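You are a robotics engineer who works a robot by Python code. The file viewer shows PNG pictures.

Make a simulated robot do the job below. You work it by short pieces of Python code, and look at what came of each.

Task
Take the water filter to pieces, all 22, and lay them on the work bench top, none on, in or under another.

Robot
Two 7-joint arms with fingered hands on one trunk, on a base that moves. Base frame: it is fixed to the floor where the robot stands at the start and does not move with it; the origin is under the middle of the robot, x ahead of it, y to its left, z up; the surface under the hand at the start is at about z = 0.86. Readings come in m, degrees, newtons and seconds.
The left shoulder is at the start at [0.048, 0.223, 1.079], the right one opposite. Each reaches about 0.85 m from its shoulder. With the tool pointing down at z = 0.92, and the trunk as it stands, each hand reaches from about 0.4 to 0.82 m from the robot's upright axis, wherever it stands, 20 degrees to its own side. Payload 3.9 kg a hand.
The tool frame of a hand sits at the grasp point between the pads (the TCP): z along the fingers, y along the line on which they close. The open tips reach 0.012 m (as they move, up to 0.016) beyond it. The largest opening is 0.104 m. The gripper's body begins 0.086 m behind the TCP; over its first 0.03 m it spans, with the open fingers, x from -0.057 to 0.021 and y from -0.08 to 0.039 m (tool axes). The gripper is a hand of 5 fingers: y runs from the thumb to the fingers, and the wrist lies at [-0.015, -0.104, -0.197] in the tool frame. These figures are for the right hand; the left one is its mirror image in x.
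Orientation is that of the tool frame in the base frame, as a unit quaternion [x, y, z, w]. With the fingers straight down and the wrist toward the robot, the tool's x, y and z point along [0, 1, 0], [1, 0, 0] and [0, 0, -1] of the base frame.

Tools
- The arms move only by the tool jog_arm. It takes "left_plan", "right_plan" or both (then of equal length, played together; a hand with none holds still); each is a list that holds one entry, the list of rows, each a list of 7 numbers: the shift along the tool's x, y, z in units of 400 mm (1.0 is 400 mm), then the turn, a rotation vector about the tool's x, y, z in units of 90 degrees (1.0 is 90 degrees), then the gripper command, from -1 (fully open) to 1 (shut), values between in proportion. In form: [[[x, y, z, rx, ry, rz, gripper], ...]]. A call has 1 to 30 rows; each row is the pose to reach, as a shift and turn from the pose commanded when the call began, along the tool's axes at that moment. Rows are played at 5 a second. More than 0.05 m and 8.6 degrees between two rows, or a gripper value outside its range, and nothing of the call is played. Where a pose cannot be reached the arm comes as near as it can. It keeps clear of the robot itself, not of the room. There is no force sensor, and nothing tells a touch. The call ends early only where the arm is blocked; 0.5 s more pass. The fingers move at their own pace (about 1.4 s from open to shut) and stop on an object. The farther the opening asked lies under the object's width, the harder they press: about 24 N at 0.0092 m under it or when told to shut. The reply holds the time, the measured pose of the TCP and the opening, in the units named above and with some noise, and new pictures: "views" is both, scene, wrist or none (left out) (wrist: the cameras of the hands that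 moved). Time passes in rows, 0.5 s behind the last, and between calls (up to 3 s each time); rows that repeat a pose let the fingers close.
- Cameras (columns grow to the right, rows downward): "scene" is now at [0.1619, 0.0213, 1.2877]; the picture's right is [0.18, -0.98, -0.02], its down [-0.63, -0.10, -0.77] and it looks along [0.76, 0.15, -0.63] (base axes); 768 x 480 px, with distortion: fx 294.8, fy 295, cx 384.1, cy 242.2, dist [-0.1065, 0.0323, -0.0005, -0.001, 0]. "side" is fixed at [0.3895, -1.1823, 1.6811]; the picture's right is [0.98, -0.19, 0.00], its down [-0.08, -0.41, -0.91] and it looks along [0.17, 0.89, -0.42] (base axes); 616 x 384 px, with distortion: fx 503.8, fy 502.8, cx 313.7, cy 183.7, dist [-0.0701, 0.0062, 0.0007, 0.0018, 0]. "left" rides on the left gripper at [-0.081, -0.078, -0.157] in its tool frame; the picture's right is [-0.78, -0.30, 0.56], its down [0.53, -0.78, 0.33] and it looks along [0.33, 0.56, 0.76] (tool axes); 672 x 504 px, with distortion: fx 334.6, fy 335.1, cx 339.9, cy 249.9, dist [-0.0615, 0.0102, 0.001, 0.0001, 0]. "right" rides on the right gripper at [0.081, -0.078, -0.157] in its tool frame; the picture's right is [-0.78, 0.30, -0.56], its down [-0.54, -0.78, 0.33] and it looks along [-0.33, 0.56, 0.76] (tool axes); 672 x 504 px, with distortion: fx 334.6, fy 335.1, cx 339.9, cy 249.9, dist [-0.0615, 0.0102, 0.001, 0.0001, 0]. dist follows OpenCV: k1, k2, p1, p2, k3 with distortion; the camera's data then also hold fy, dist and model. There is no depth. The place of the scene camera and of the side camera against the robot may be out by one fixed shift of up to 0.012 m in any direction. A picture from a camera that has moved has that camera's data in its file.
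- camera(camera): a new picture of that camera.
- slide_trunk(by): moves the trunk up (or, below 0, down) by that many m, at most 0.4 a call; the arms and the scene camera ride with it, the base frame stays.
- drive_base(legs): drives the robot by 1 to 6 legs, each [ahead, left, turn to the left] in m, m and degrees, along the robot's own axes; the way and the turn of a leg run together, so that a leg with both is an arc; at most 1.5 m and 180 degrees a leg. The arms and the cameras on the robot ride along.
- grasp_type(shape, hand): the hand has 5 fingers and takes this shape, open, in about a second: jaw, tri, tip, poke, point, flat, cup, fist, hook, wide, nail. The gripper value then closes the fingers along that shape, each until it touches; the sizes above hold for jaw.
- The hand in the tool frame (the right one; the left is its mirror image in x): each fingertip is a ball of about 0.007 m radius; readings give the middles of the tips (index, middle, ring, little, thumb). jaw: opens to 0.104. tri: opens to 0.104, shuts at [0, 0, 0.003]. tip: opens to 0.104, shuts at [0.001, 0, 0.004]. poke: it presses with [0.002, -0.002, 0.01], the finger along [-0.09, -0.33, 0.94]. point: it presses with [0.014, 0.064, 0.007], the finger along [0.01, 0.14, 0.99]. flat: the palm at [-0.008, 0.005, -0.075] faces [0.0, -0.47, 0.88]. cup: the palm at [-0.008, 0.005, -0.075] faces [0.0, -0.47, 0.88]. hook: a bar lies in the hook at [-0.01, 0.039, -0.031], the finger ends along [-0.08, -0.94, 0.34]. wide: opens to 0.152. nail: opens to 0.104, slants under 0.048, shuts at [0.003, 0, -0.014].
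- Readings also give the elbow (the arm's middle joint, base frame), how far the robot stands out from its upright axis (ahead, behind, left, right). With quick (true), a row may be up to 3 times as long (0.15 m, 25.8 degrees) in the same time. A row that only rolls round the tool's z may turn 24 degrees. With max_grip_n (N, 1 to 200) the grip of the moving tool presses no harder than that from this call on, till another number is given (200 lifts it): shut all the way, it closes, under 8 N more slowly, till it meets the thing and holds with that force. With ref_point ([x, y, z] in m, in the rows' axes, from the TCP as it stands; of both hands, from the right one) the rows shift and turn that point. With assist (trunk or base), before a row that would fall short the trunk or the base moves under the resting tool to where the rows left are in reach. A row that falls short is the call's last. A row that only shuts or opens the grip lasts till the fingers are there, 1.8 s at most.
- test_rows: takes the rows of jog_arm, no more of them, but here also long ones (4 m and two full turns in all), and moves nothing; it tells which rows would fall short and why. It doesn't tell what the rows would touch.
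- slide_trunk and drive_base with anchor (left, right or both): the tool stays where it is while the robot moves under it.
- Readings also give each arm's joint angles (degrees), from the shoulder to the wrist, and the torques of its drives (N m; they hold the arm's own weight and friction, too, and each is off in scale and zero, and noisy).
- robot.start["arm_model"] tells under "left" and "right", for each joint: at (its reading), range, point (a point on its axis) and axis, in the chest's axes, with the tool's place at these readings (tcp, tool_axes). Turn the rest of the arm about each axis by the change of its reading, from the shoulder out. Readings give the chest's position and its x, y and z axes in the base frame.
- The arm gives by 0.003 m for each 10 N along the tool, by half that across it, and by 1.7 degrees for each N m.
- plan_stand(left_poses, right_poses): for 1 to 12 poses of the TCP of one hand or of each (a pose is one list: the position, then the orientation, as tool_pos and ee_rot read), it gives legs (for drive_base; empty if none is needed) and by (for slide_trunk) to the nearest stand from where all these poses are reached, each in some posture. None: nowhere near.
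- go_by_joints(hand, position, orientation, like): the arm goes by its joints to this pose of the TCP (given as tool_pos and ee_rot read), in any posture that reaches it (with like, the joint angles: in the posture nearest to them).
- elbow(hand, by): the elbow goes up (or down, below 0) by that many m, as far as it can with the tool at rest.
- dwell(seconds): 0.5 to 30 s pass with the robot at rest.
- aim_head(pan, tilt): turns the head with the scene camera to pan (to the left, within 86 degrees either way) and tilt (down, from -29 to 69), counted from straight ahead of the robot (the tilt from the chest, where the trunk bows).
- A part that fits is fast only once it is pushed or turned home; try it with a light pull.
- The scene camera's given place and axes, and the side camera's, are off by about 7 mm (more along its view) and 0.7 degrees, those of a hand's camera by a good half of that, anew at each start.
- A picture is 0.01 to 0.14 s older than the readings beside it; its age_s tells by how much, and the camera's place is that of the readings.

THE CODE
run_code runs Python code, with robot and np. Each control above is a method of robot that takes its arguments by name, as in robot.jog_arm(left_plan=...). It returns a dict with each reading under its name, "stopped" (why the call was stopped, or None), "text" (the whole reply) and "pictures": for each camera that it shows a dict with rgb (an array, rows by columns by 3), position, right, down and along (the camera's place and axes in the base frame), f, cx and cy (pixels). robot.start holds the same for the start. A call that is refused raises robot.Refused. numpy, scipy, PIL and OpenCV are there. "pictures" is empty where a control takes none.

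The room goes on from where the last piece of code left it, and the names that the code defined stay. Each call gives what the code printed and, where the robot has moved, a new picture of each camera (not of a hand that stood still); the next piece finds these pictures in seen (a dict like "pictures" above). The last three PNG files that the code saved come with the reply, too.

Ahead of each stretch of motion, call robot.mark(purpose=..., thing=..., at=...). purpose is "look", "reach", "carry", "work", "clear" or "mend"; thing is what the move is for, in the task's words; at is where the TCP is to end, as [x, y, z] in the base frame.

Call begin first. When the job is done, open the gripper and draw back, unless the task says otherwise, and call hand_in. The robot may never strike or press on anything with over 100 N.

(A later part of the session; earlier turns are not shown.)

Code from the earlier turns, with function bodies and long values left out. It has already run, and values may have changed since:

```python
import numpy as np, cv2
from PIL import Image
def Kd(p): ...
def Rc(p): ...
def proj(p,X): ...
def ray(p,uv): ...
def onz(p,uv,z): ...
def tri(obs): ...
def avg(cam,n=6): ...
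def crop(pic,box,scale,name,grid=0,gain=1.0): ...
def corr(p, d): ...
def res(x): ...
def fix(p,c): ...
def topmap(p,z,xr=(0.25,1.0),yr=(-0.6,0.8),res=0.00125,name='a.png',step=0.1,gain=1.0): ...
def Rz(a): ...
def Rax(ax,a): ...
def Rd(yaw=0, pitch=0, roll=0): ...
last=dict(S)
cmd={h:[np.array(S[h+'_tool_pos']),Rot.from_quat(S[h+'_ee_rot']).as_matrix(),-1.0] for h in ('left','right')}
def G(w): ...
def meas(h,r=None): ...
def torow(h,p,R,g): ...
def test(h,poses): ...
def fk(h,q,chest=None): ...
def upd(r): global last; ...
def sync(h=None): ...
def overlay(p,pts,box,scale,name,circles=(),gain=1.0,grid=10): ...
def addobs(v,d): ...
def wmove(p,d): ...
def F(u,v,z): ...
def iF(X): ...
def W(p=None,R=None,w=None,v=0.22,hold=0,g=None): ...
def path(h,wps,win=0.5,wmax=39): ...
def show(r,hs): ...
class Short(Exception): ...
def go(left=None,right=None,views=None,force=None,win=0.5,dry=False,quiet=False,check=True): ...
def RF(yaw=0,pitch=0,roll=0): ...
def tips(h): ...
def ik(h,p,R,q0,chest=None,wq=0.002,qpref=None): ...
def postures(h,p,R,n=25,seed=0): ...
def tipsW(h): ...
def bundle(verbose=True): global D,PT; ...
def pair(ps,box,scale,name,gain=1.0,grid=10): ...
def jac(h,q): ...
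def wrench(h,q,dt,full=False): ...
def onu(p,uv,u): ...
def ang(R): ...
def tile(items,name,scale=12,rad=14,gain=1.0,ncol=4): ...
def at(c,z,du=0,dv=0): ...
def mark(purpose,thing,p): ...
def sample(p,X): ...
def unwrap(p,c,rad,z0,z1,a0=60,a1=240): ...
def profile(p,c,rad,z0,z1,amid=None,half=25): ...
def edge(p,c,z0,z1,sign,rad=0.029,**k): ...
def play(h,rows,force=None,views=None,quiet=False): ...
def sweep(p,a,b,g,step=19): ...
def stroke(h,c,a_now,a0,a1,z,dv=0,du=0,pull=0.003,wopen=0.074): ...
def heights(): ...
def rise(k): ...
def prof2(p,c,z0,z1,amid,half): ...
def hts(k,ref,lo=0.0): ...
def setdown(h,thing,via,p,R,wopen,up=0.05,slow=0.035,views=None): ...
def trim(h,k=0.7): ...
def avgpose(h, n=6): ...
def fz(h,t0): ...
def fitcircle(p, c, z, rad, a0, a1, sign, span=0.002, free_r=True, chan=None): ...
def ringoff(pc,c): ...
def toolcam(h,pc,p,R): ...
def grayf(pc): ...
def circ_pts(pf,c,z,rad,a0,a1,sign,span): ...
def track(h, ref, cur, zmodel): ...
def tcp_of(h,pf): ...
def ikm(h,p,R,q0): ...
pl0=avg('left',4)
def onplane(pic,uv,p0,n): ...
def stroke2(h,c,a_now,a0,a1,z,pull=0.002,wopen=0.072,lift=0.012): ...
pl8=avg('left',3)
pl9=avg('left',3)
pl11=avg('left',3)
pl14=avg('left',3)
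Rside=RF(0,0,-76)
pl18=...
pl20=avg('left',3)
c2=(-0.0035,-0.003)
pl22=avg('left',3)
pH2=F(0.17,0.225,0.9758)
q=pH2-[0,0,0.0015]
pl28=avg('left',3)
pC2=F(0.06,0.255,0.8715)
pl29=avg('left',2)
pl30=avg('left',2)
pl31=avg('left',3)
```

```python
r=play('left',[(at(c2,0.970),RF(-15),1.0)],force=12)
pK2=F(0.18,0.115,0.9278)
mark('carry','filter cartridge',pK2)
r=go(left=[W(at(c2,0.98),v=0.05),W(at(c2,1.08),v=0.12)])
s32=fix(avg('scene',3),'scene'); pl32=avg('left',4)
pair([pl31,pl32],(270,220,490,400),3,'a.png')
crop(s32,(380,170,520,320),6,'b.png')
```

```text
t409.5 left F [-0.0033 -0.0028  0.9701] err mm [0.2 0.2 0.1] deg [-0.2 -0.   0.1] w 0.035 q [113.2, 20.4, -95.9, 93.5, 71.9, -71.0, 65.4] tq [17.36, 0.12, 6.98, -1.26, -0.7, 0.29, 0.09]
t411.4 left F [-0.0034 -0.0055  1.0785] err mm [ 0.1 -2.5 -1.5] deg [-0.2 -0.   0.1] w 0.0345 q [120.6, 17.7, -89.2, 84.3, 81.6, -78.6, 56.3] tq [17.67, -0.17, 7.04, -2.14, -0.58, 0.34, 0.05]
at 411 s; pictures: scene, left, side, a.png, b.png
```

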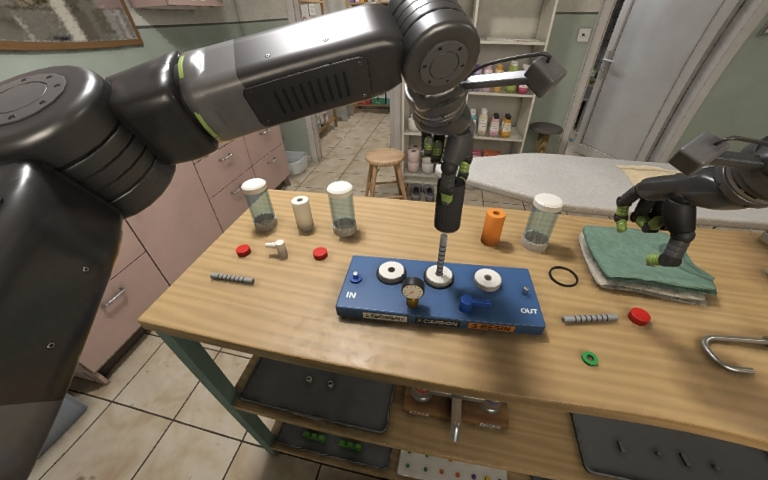

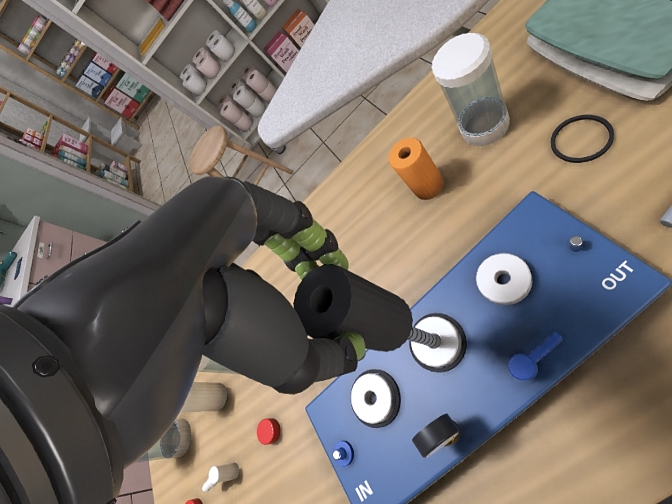

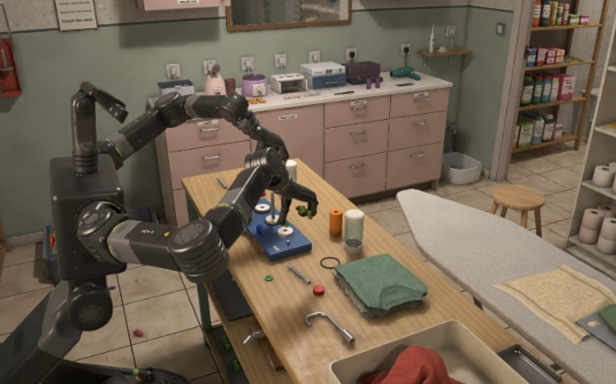

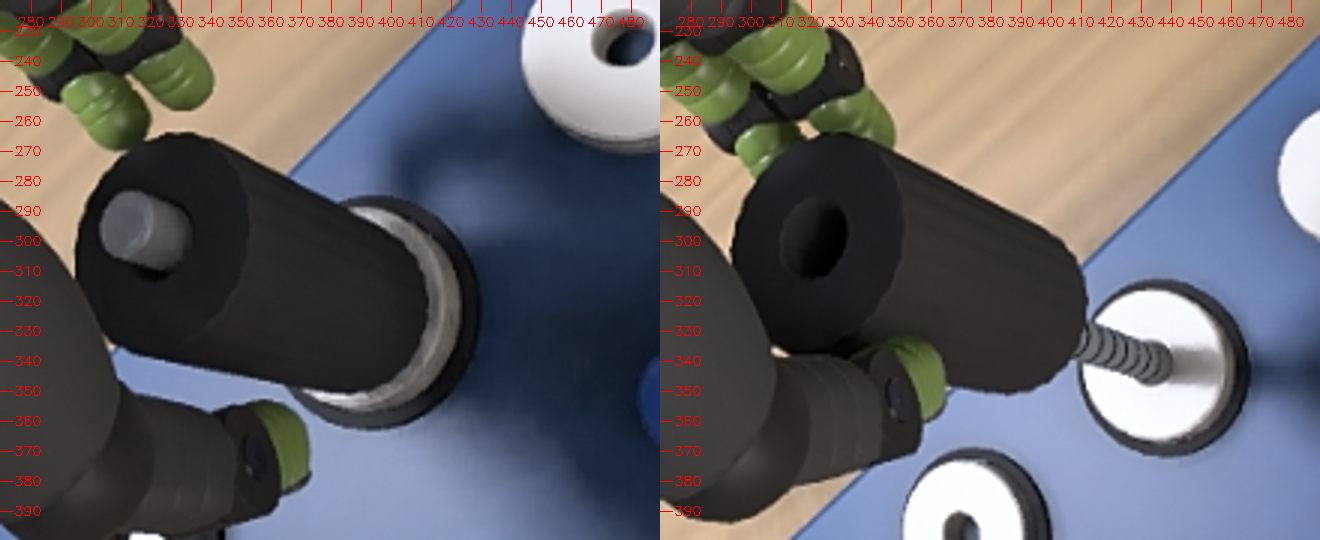

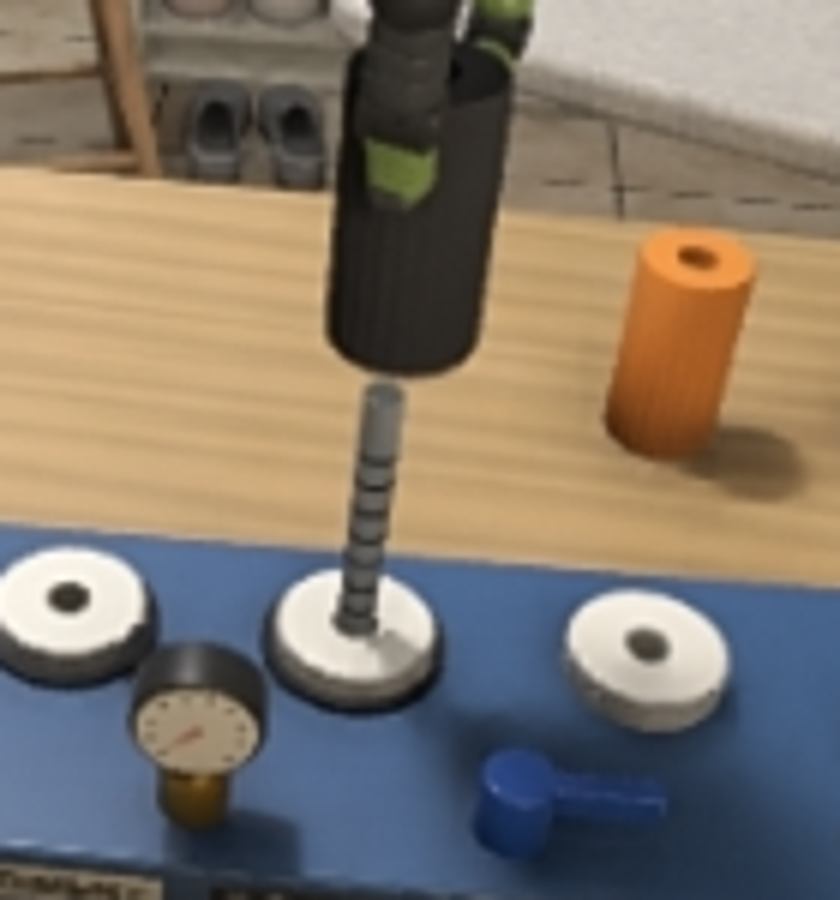

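```python
def circ_u(p,C,r,n=40):
    t=np.linspace(0,2*np.pi,n); return [F(C[0],C[1]+r*np.cos(a),C[2]+r*np.sin(a)) for a in t]
def ov2(p,polys,box,scale,gain=1.3):
    crop(p,box,scale,'a.png',10,gain); a=np.array(Image.open('a.png'))
    for Q in polys:
        uv=((proj(p,np.array(Q))-np.array(box[:2])+.5)*scale).round().astype(np.int32)
        cv2.polylines(a,[uv],False,(0,255,0),1)
    return a
def circ_z(C,r,n=40):
    t=np.linspace(0,2*np.pi,n); return [F(C[0]+r*np.cos(a),C[1]+r*np.sin(a),C[2]) for a in t]
PL={k:fix(v,'left') for k,v in dict(p0=pl0,p14=pl14,p18=pl18,p22=pl22,p31=pl31,p11=pl11,p28=pl28).items()}
def gauge_ov(u0,u1,v,z,r):
    polys=[circ_u(None,(u0,v,z),r),circ_u(None,(u1,v,z),r),circ_z(((u0+u1)/2,v,0.891),0.009)]
    ims=[]
    for k in ('p0','p14','p18','p22','p31'):
        p=PL[k]; uv=proj(p,F((u0+u1)/2,v,z-0.008))[0]; d=np.linalg.norm(F(u0,v,z)-p['position']); h=40 if d>0.2 else 80
        ims.append(ov2(p,polys,(int(uv[0])-h,int(uv[1])-h,int(uv[0])+h,int(uv[1])+h),400//(2*h)) if h==40 else cv2.resize(ov2(p,polys,(int(uv[0])-h,int(uv[1])-h,int(uv[0])+h,int(uv[1])+h),3),(400,400)))
    uv=proj(s32,F((u0+u1)/2,v,z-0.008))[0]; ims.append(ov2(s32,polys,(int(uv[0])-20,int(uv[1])-20,int(uv[0])+20,int(uv[1])+20),10))
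    ims=[cv2.resize(i,(400,400)) for i in ims]
    Image.fromarray(np.concatenate([np.concatenate(ims[:3],1),np.concatenate(ims[3:],1)],0)).save('a.png')
gauge_ov(-0.079,-0.062,0.043,0.930,0.018)
```

```text
at 411 s; pictures: a.png
```

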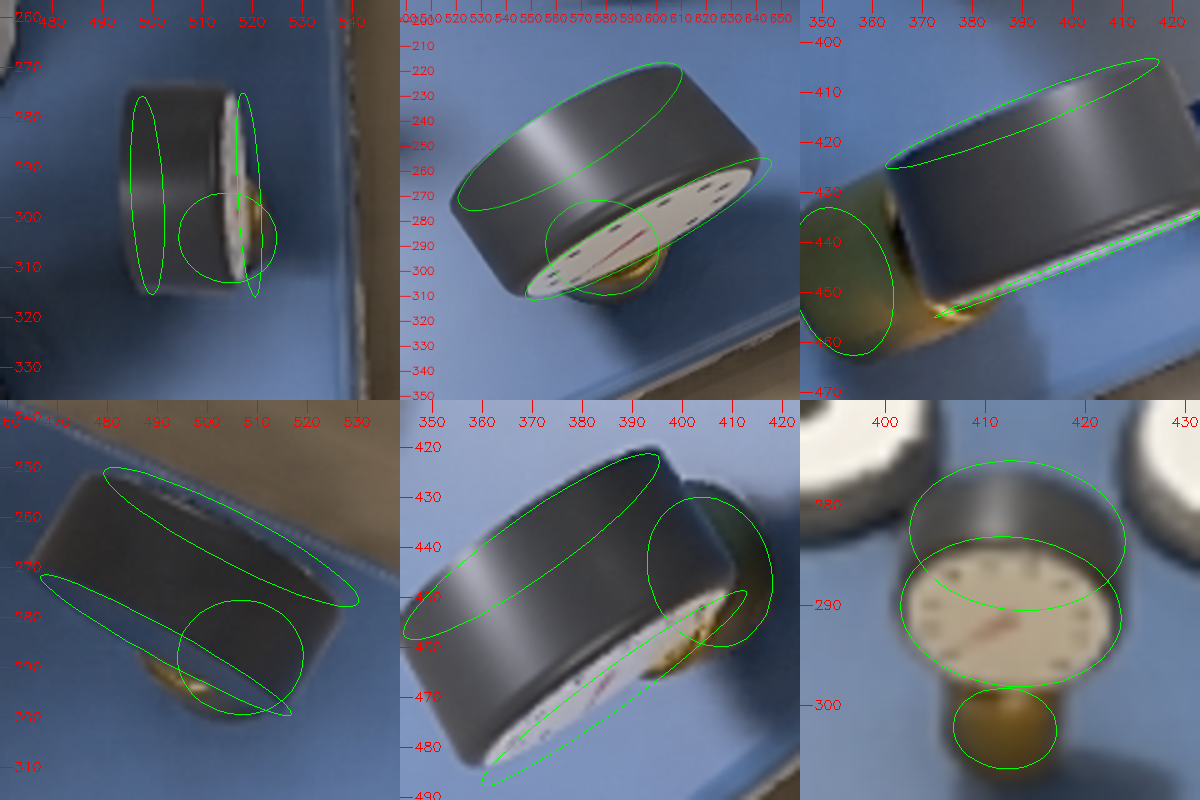

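```python
pK2=F(0.18,0.11,0.9275)
r=go(left=[W(F(0.14,0.085,1.055),RF(-8)),W(pK2+[0,0,0.035],RF(-5)),W(pK2,v=0.05)])
pl33=avg('left',2)
pair([pl32,pl33],(270,220,490,400),3,'a.png')
```

```text
t414.4 left F [0.1798 0.11   0.9282] err mm [-0.2  0.   0.7] deg [ 0.1 -0.1 -0.1] w 0.0344 q [103.1, 13.9, -94.4, 46.3, 76.3, -60.0, 34.2] tq [20.94, -0.96, 5.06, -0.65, -0.32, 0.66, 0.1]
at 414 s; pictures: scene, left, side, a.png
```

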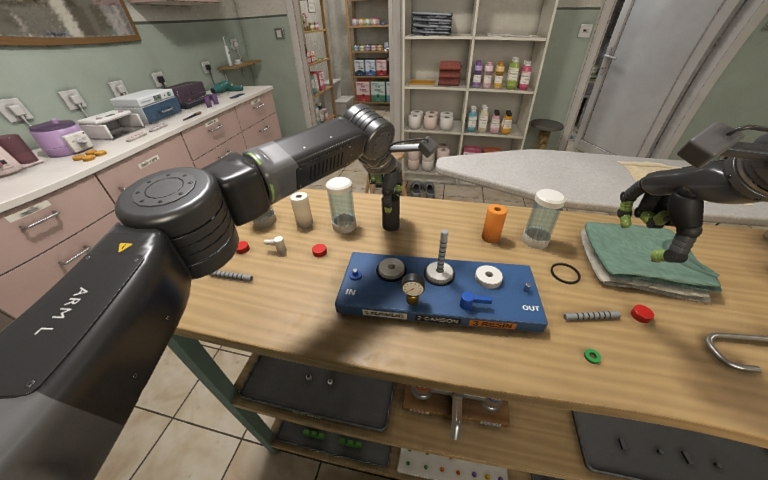

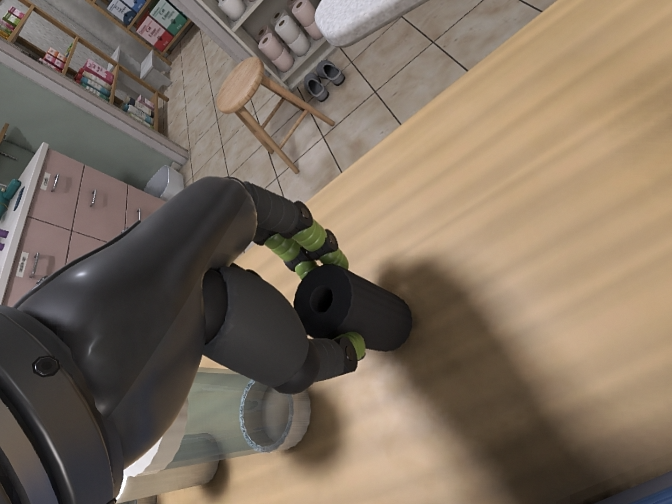

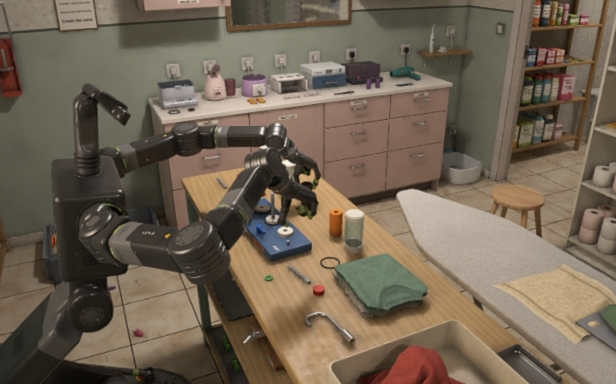

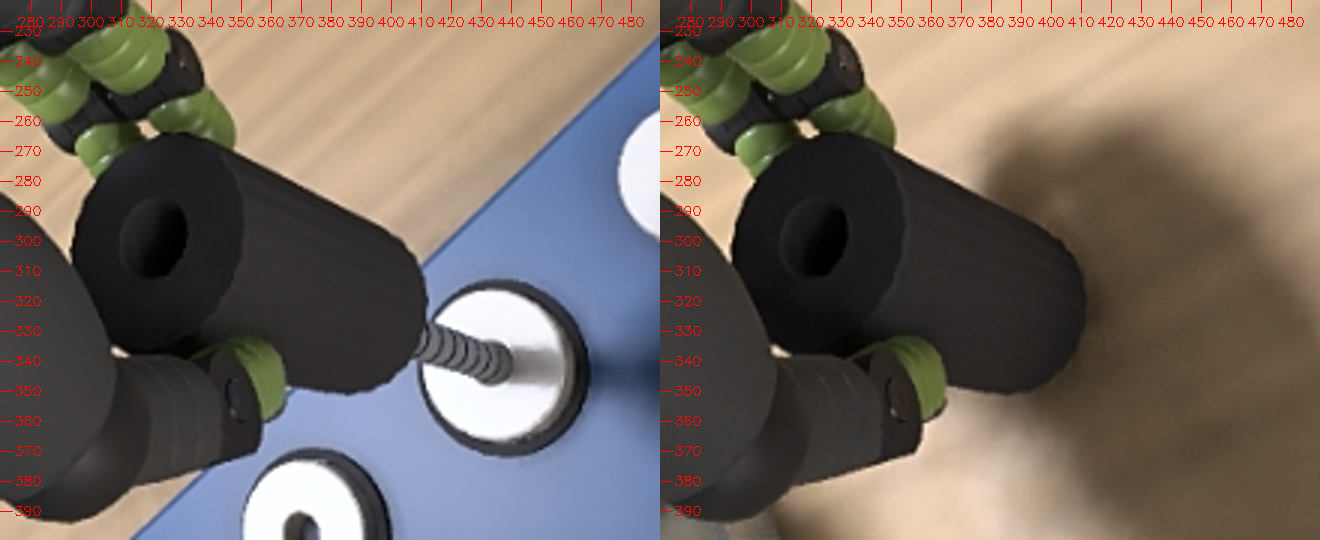

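```python
mark('clear','filter cartridge',pK2+[0,0,0.05])
q=pK2-[0,0,0.0012]
play('left',[(q,RF(-5),1.0)]+[(q,RF(-5),G(0.06))]*3,quiet=True)
cG=(-0.0692,0.0432)
mark('reach','pressure gauge',at(cG,0.934))
r=go(left=[W(pK2+[0,0,0.055],v=0.15),W(F(-0.02,0.075,0.99),RF(0),w=0.04),W(at(cG,0.975)),W(at(cG,0.934),v=0.08)])
s34=fix(avg('scene',3),'scene'); pl34=avg('left',3)
pt=toolcam('left',pl34,*cmd['left'][:2])
T=cmd['left'][0]+np.array(last['left_fingertips'])@cmd['left'][1].T
overlay(pt,list(T[[0,1,4]]),(260,220,440,400),5,'a.png',gain=1.6)
overlay(s34,list(tipsW('left')),(370,220,480,320),8,'b.png')
```

```text
t419.7 left F [-0.0692  0.0452  0.9352] err mm [-0.   2.   1.2] deg [ 0.1 -0.1  0. ] w 0.038 q [113.6, 26.2, -100.6, 112.7, 65.3, -80.9, 92.1] tq [15.11, -1.04, 6.71, -1.36, -0.72, -0.05, 0.09]
at 420 s; pictures: scene, left, side, a.png, b.png
```

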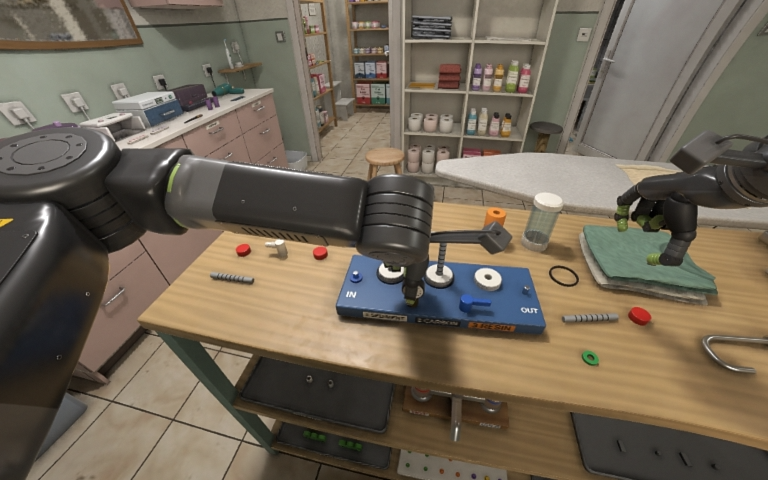

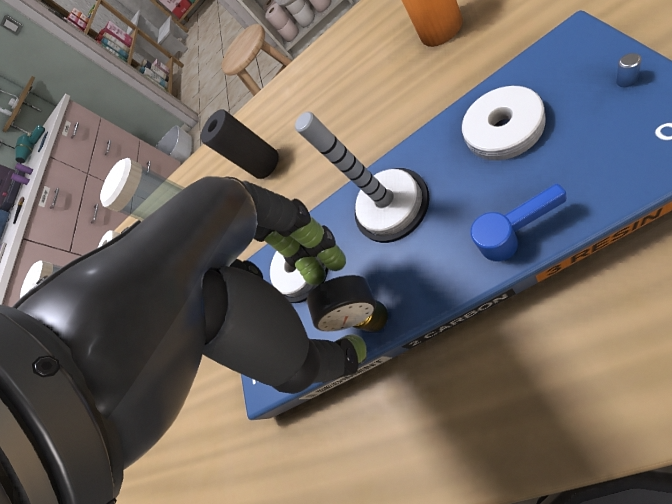

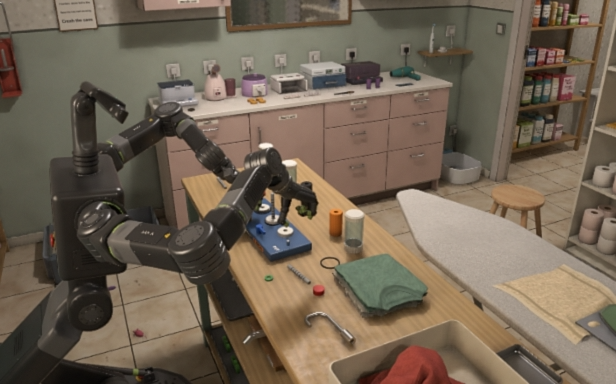

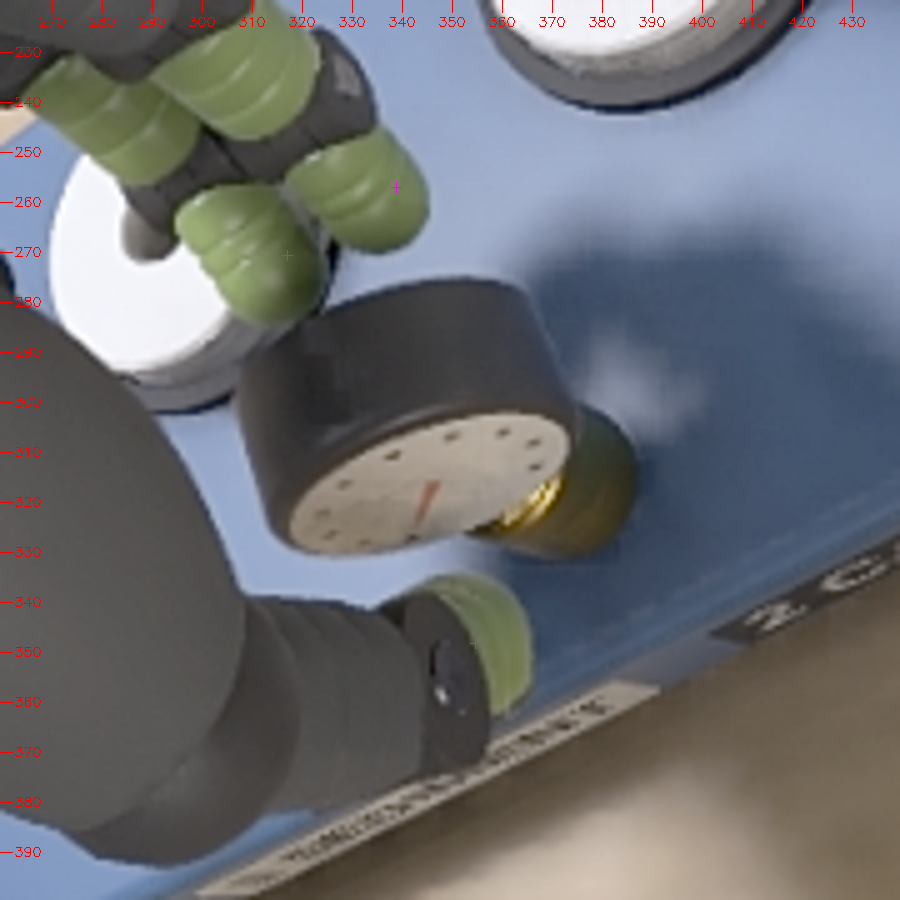

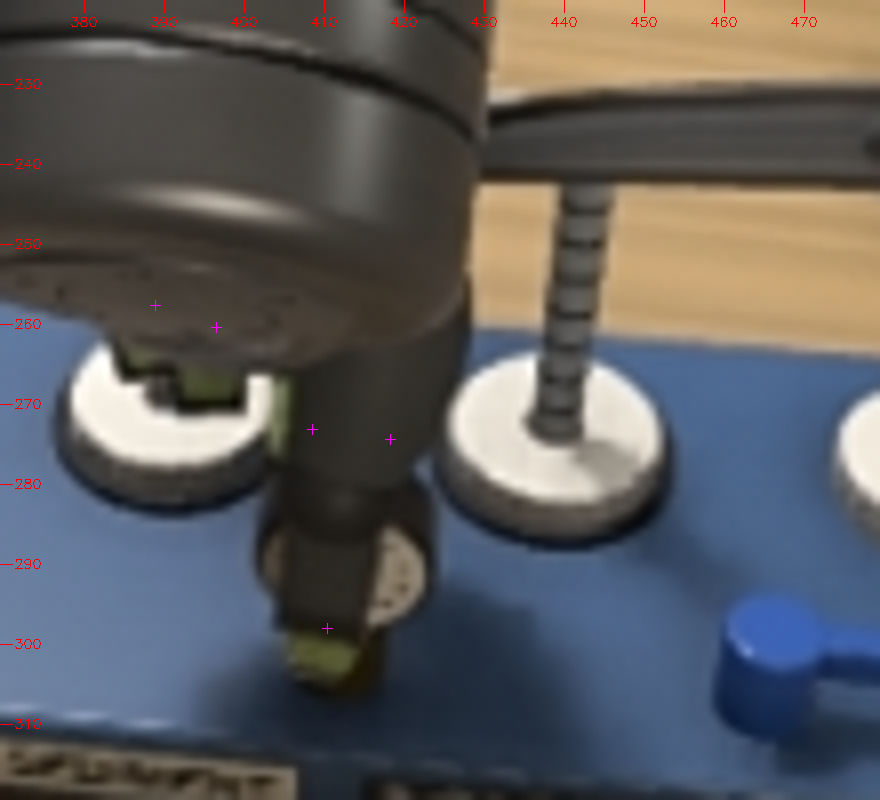

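```python
cG2=(cG[0]+0.0003,cG[1]-0.0018)
r=play('left',[(at(cG2,0.934),RF(0),G(0.03)),(at(cG2,0.934),RF(0),1.0),(at(cG2,0.934),RF(0),1.0)],force=20)
print(last['left_fingertips'])
t0=np.array(last['left_joint torques']); pl35=avg('left',3)
mark('work','pressure gauge',at(cG2,0.965))
r=play('left',[(at(cG2,z),RF(0),1.0) for z in (0.936,0.938,0.940,0.942)])
print(fz('left',t0)); print(last['left_fingertips'])
pl36=avg('left',3)
pair([pl35,pl36],(270,230,420,390),4,'a.png',gain=1.6)
```

```text
t421.9 left F [-0.0706  0.0423  0.9345] err mm [-1.7  0.9  0.5] deg [ 0.1 -0.1  0. ] w 0.0094 q [113.6, 25.8, -100.5, 112.4, 65.3, -81.0, 92.1] tq [16.01, 0.41, 6.64, -1.3, -0.83, -0.13, 0.01]
[[-0.0077, 0.0109, 0.0044], [0.0093, 0.0116, 0.0035], [0.0247, -0.0068, -0.0622], [0.0356, -0.0064, -0.0676], [-0.0001, -0.0142, 0.0026]]
t423.3 left F [-0.0677  0.0413  0.9415] err mm [ 1.2 -0.1 -0.5] deg [ 0.1 -0.1  0. ] w 0.0093 q [114.2, 25.7, -99.8, 111.9, 66.3, -81.4, 91.4] tq [15.84, -0.63, 7.31, -1.26, -0.67, -0.08, 0.04]
[-0.2 -2.2 -0.1]
[[-0.0077, 0.0109, 0.0044], [0.0093, 0.0116, 0.0035], [0.0249, -0.0054, -0.0645], [0.0366, -0.0058, -0.0714], [-0.0001, -0.0142, 0.0026]]
at 423 s; pictures: scene, left, side, a.png
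```

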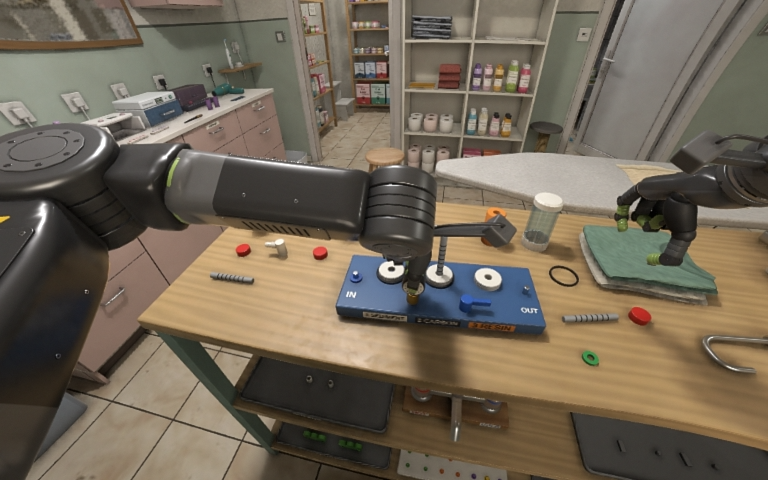

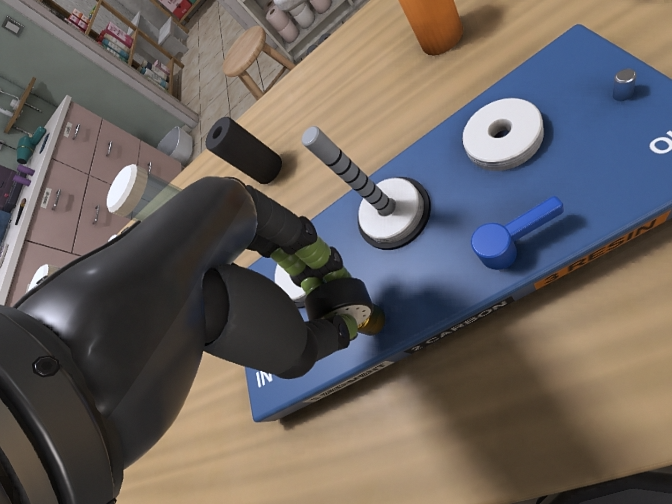

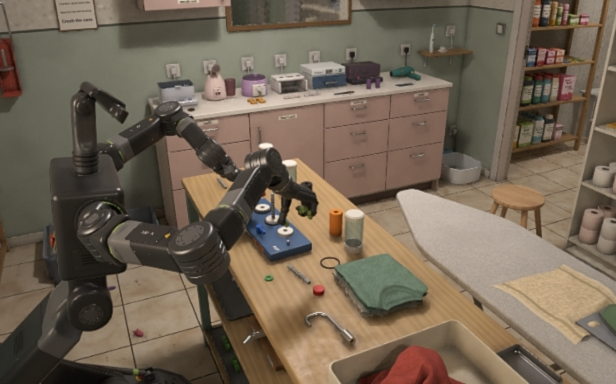

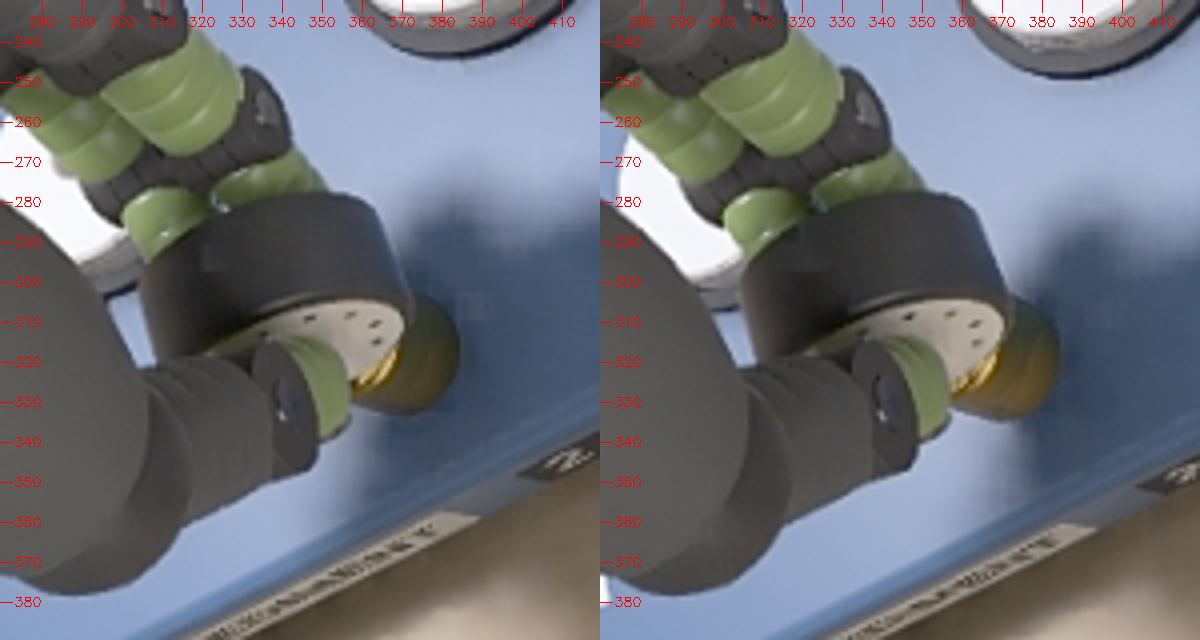

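```python
pG=F(0.087,0.172,0.903)
mark('carry','pressure gauge',pG)
r=go(left=[W(at(cG2,0.975),v=0.08),W(F(-0.03,0.10,0.98)),W(F(0.07,0.165,0.965)),W(pG+[0,0,0.03]),W(pG+[0,0,0.004],v=0.06)],force=14)
pl37=avg('left',3); s37=fix(avg('scene',4),'scene')
pair([pl36,pl37],(270,230,420,390),4,'a.png',gain=1.4)
crop(s37,(320,200,520,335),5,'b.png')
```

```text
t426.8 left F [0.0876 0.1722 0.9059] err mm [ 0.6  0.2 -1.1] deg [ 0.1 -0.1  0. ] w 0.0104 q [105.3, 35.4, -99.9, 84.2, 66.3, -63.4, 58.4] tq [18.31, -1.36, 7.35, -0.39, -0.67, 0.37, 0.1]
at 427 s; pictures: scene, left, side, a.png, b.png
```

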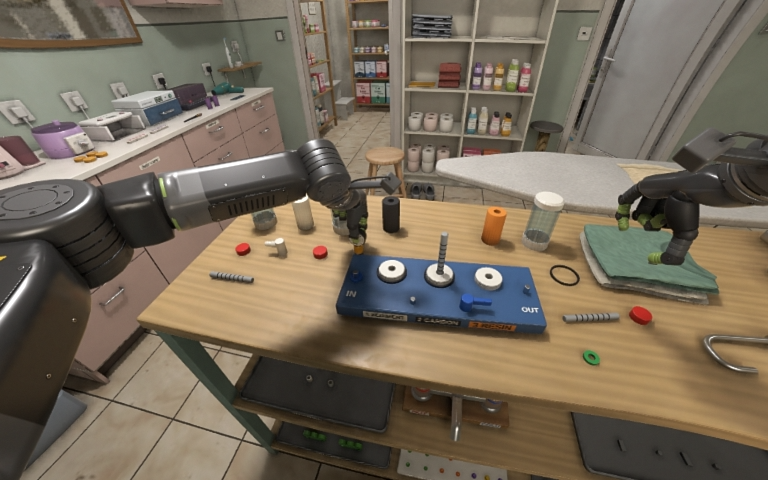

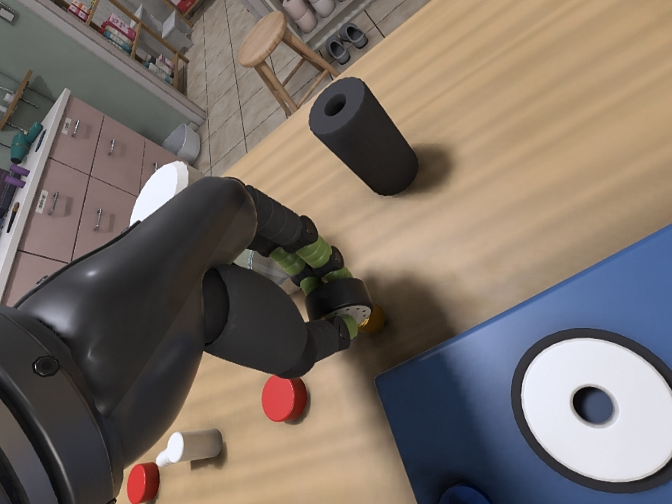

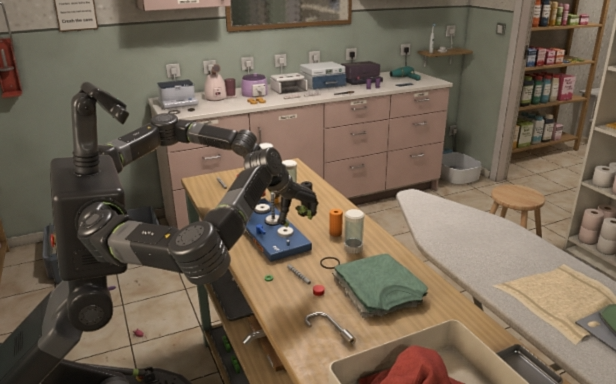

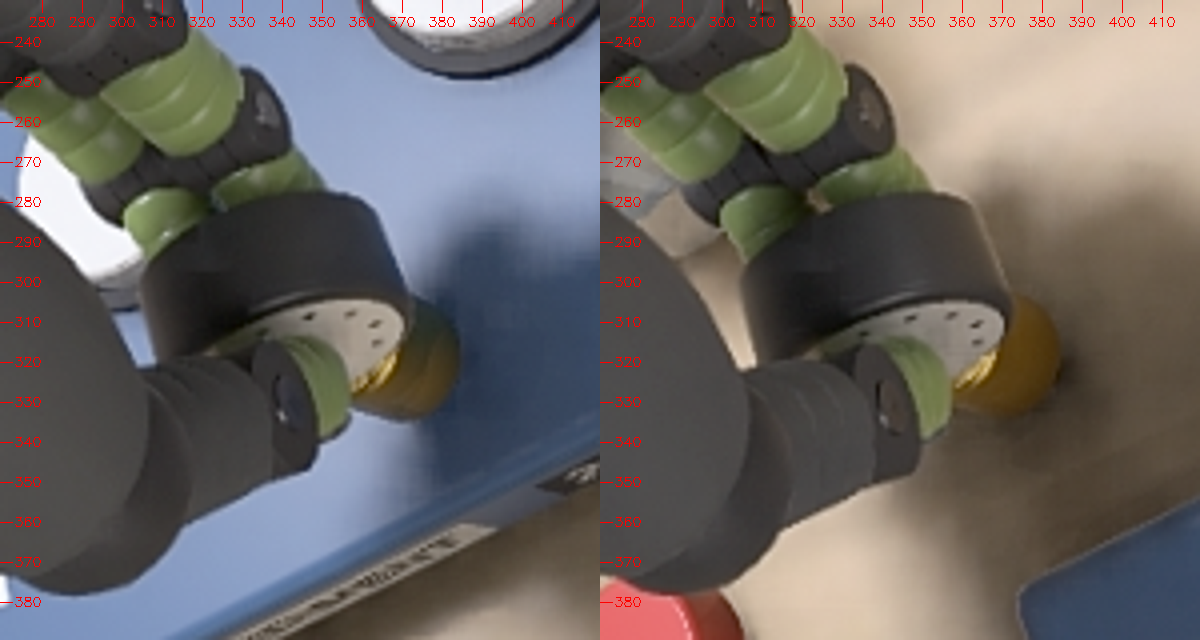

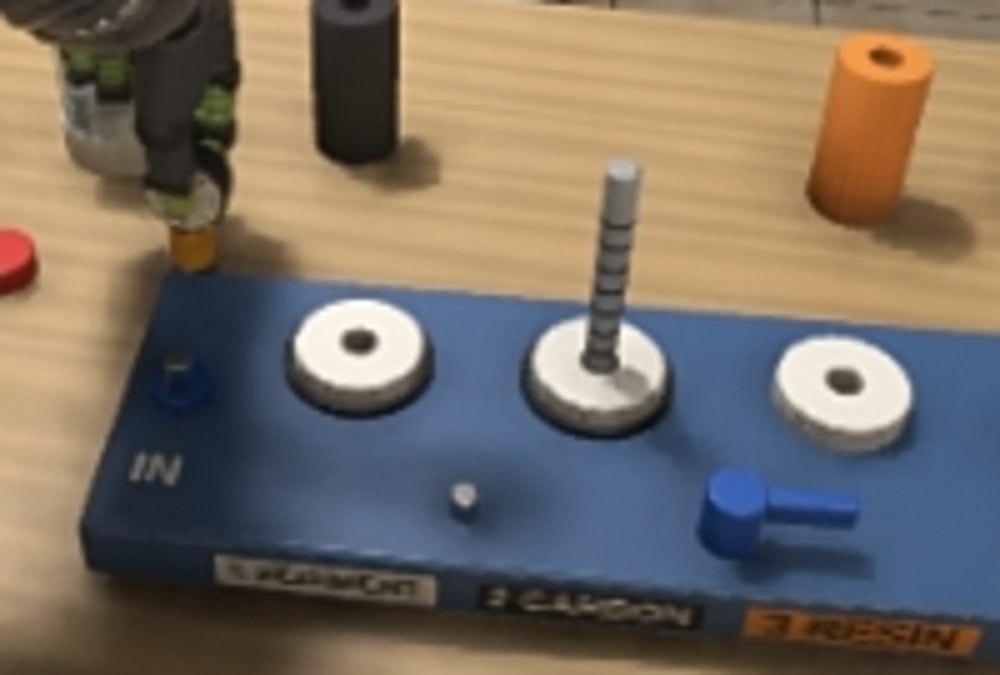

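```python
q=pG-[0,0,0.0008]
play('left',[(pG+[0,0,0.001],RF(0),1.0),(q,RF(0),1.0),(q,RF(0),1.0)],quiet=True)
print(iF(meas('left')[0]))
mark('clear','pressure gauge',pG+[0,0,0.05])
play('left',[(q,RF(0),G(0.036))]*3,quiet=True)
pR=at(c2,0.956,-0.0005,0.001)
wp=[W(pG+[0,0,0.055],v=0.12),W(at(c2,0.985,0.02,0.12),RF(0,0,-45),w=0.036),W(at(c2,0.965,0,0.04),Rside),W(pR,v=0.09)]
ok=go(left=wp,dry=True)
if ok:
    mark('reach','core rod',pR)
    r=go(left=wp)
    pl38=avg('left',3); s38=fix(avg('scene',3),'scene')
    pair([pl18,pl38],(260,220,420,390),4,'a.png',gain=1.2)
    overlay(s38,list(tipsW('left')),(340,200,480,320),7,'b.png')
```

```text
[0.08745727 0.17259648 0.9035    ]
17 rows; ok
t433.5 left F [-0.0041 -0.002   0.9533] err mm [-0.1  0.  -2.7] deg [ 0.1  0.1 -0.3] w 0.035 q [67.6, 43.0, -69.2, 105.2, 46.5, -17.7, 104.7] tq [15.78, 2.09, 7.66, 2.85, -0.27, 0.89, -0.06]
at 434 s; pictures: scene, left, side, a.png, b.png
```

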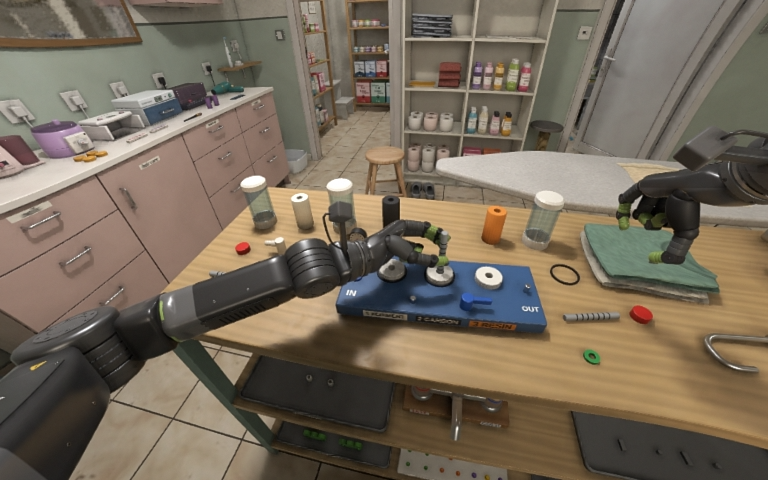

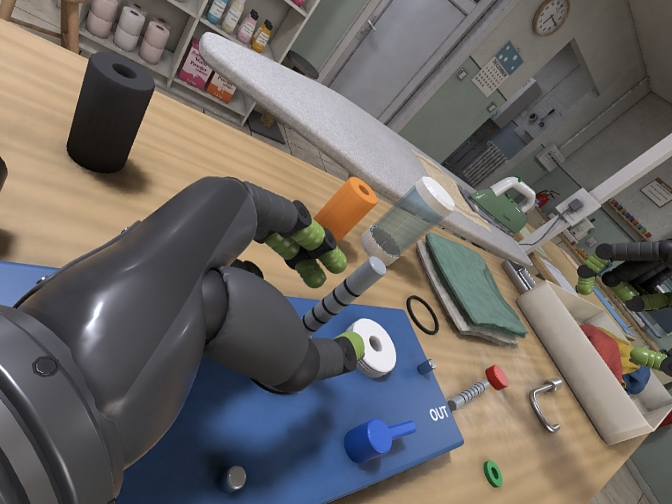

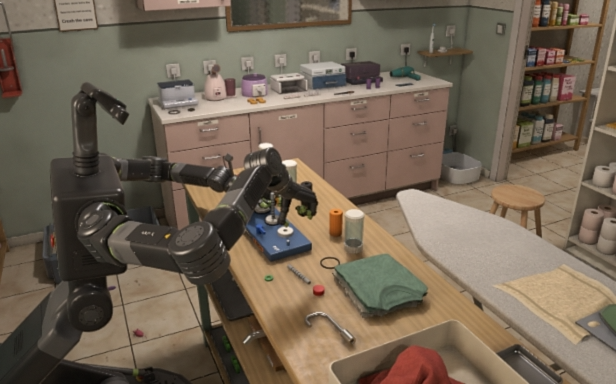

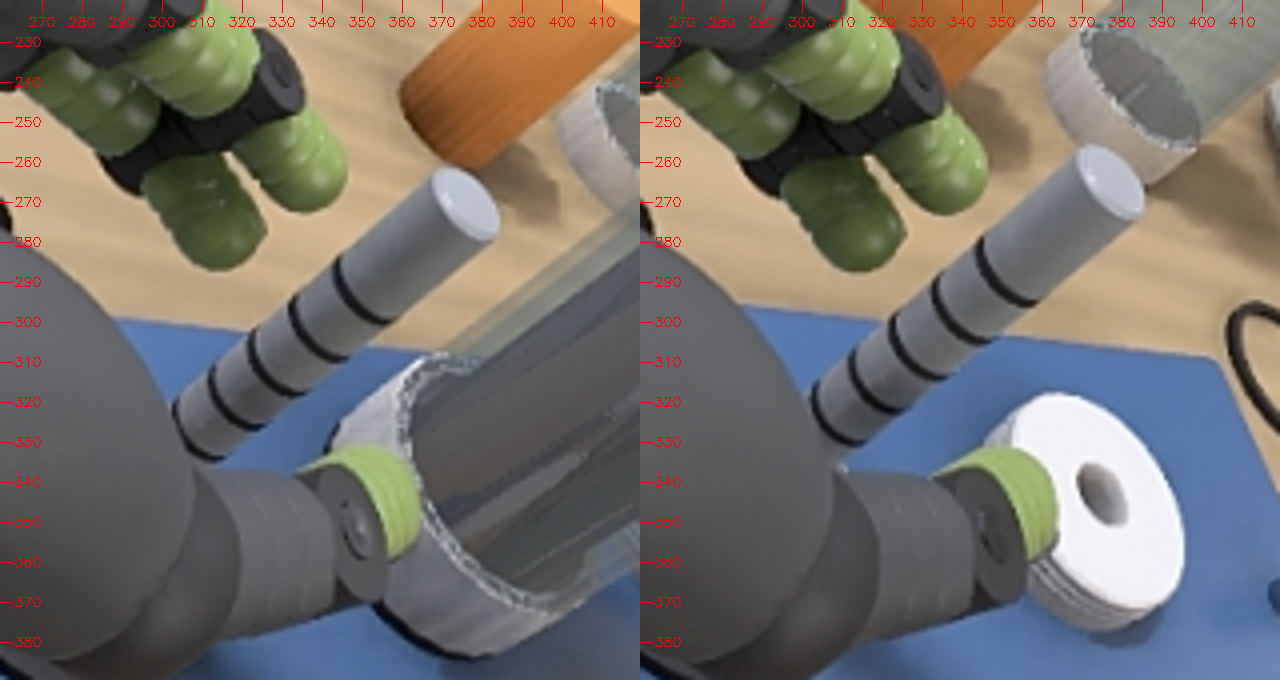

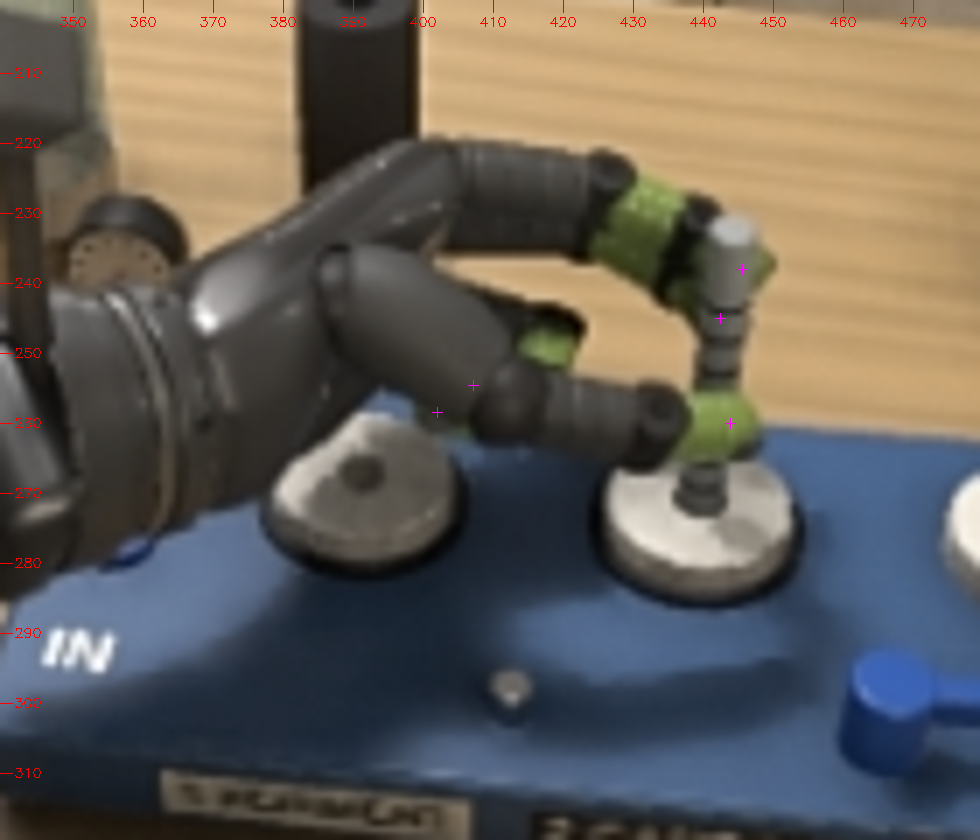

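```python
pR=at(c2,0.956,0.0005,0.0012)
r=play('left',[(pR,Rside,G(0.02)),(pR,Rside,1.0),(pR,Rside,1.0),(pR,Rside,1.0)],force=12)
pRd=F(-0.03,0.255,0.8725)
mark('carry','core rod',pRd)
r=go(left=[W(pR+[0,0,0.012],v=0.05),W(pR+[0,0,0.042],v=0.1)])
print(last['left_fingertips'])
pl39=avg('left',3); s39=fix(avg('scene',3),'scene')
pair([pl20,pl39],(260,220,420,390),4,'a.png',gain=1.2)
crop(s39,(370,190,490,310),7,'b.png')
```

```text
t436.0 left F [-0.0024 -0.0022  0.956 ] err mm [ 0.6 -0.4  0. ] deg [ 0.1  0.1 -0.3] w 0.0064 q [68.0, 43.0, -69.4, 105.1, 47.0, -17.7, 104.6] tq [14.96, 0.98, 7.3, 2.88, -0.16, 0.91, -0.03]
t437.7 left F [-0.0039 -0.0036  0.9982] err mm [-0.9 -1.8  0.2] deg [ 0.1  0.1 -0.3] w 0.0057 q [73.1, 43.5, -68.5, 107.0, 51.6, -22.0, 104.7] tq [15.96, 1.62, 7.37, 2.79, -0.13, 0.94, -0.09]
[[-0.0079, 0.0055, 0.0041], [0.0097, 0.0087, 0.0037], [0.0251, -0.0039, -0.0663], [0.0375, -0.0048, -0.0701], [0.0, -0.0111, 0.003]]
at 438 s; pictures: scene, left, side, a.png, b.png
```

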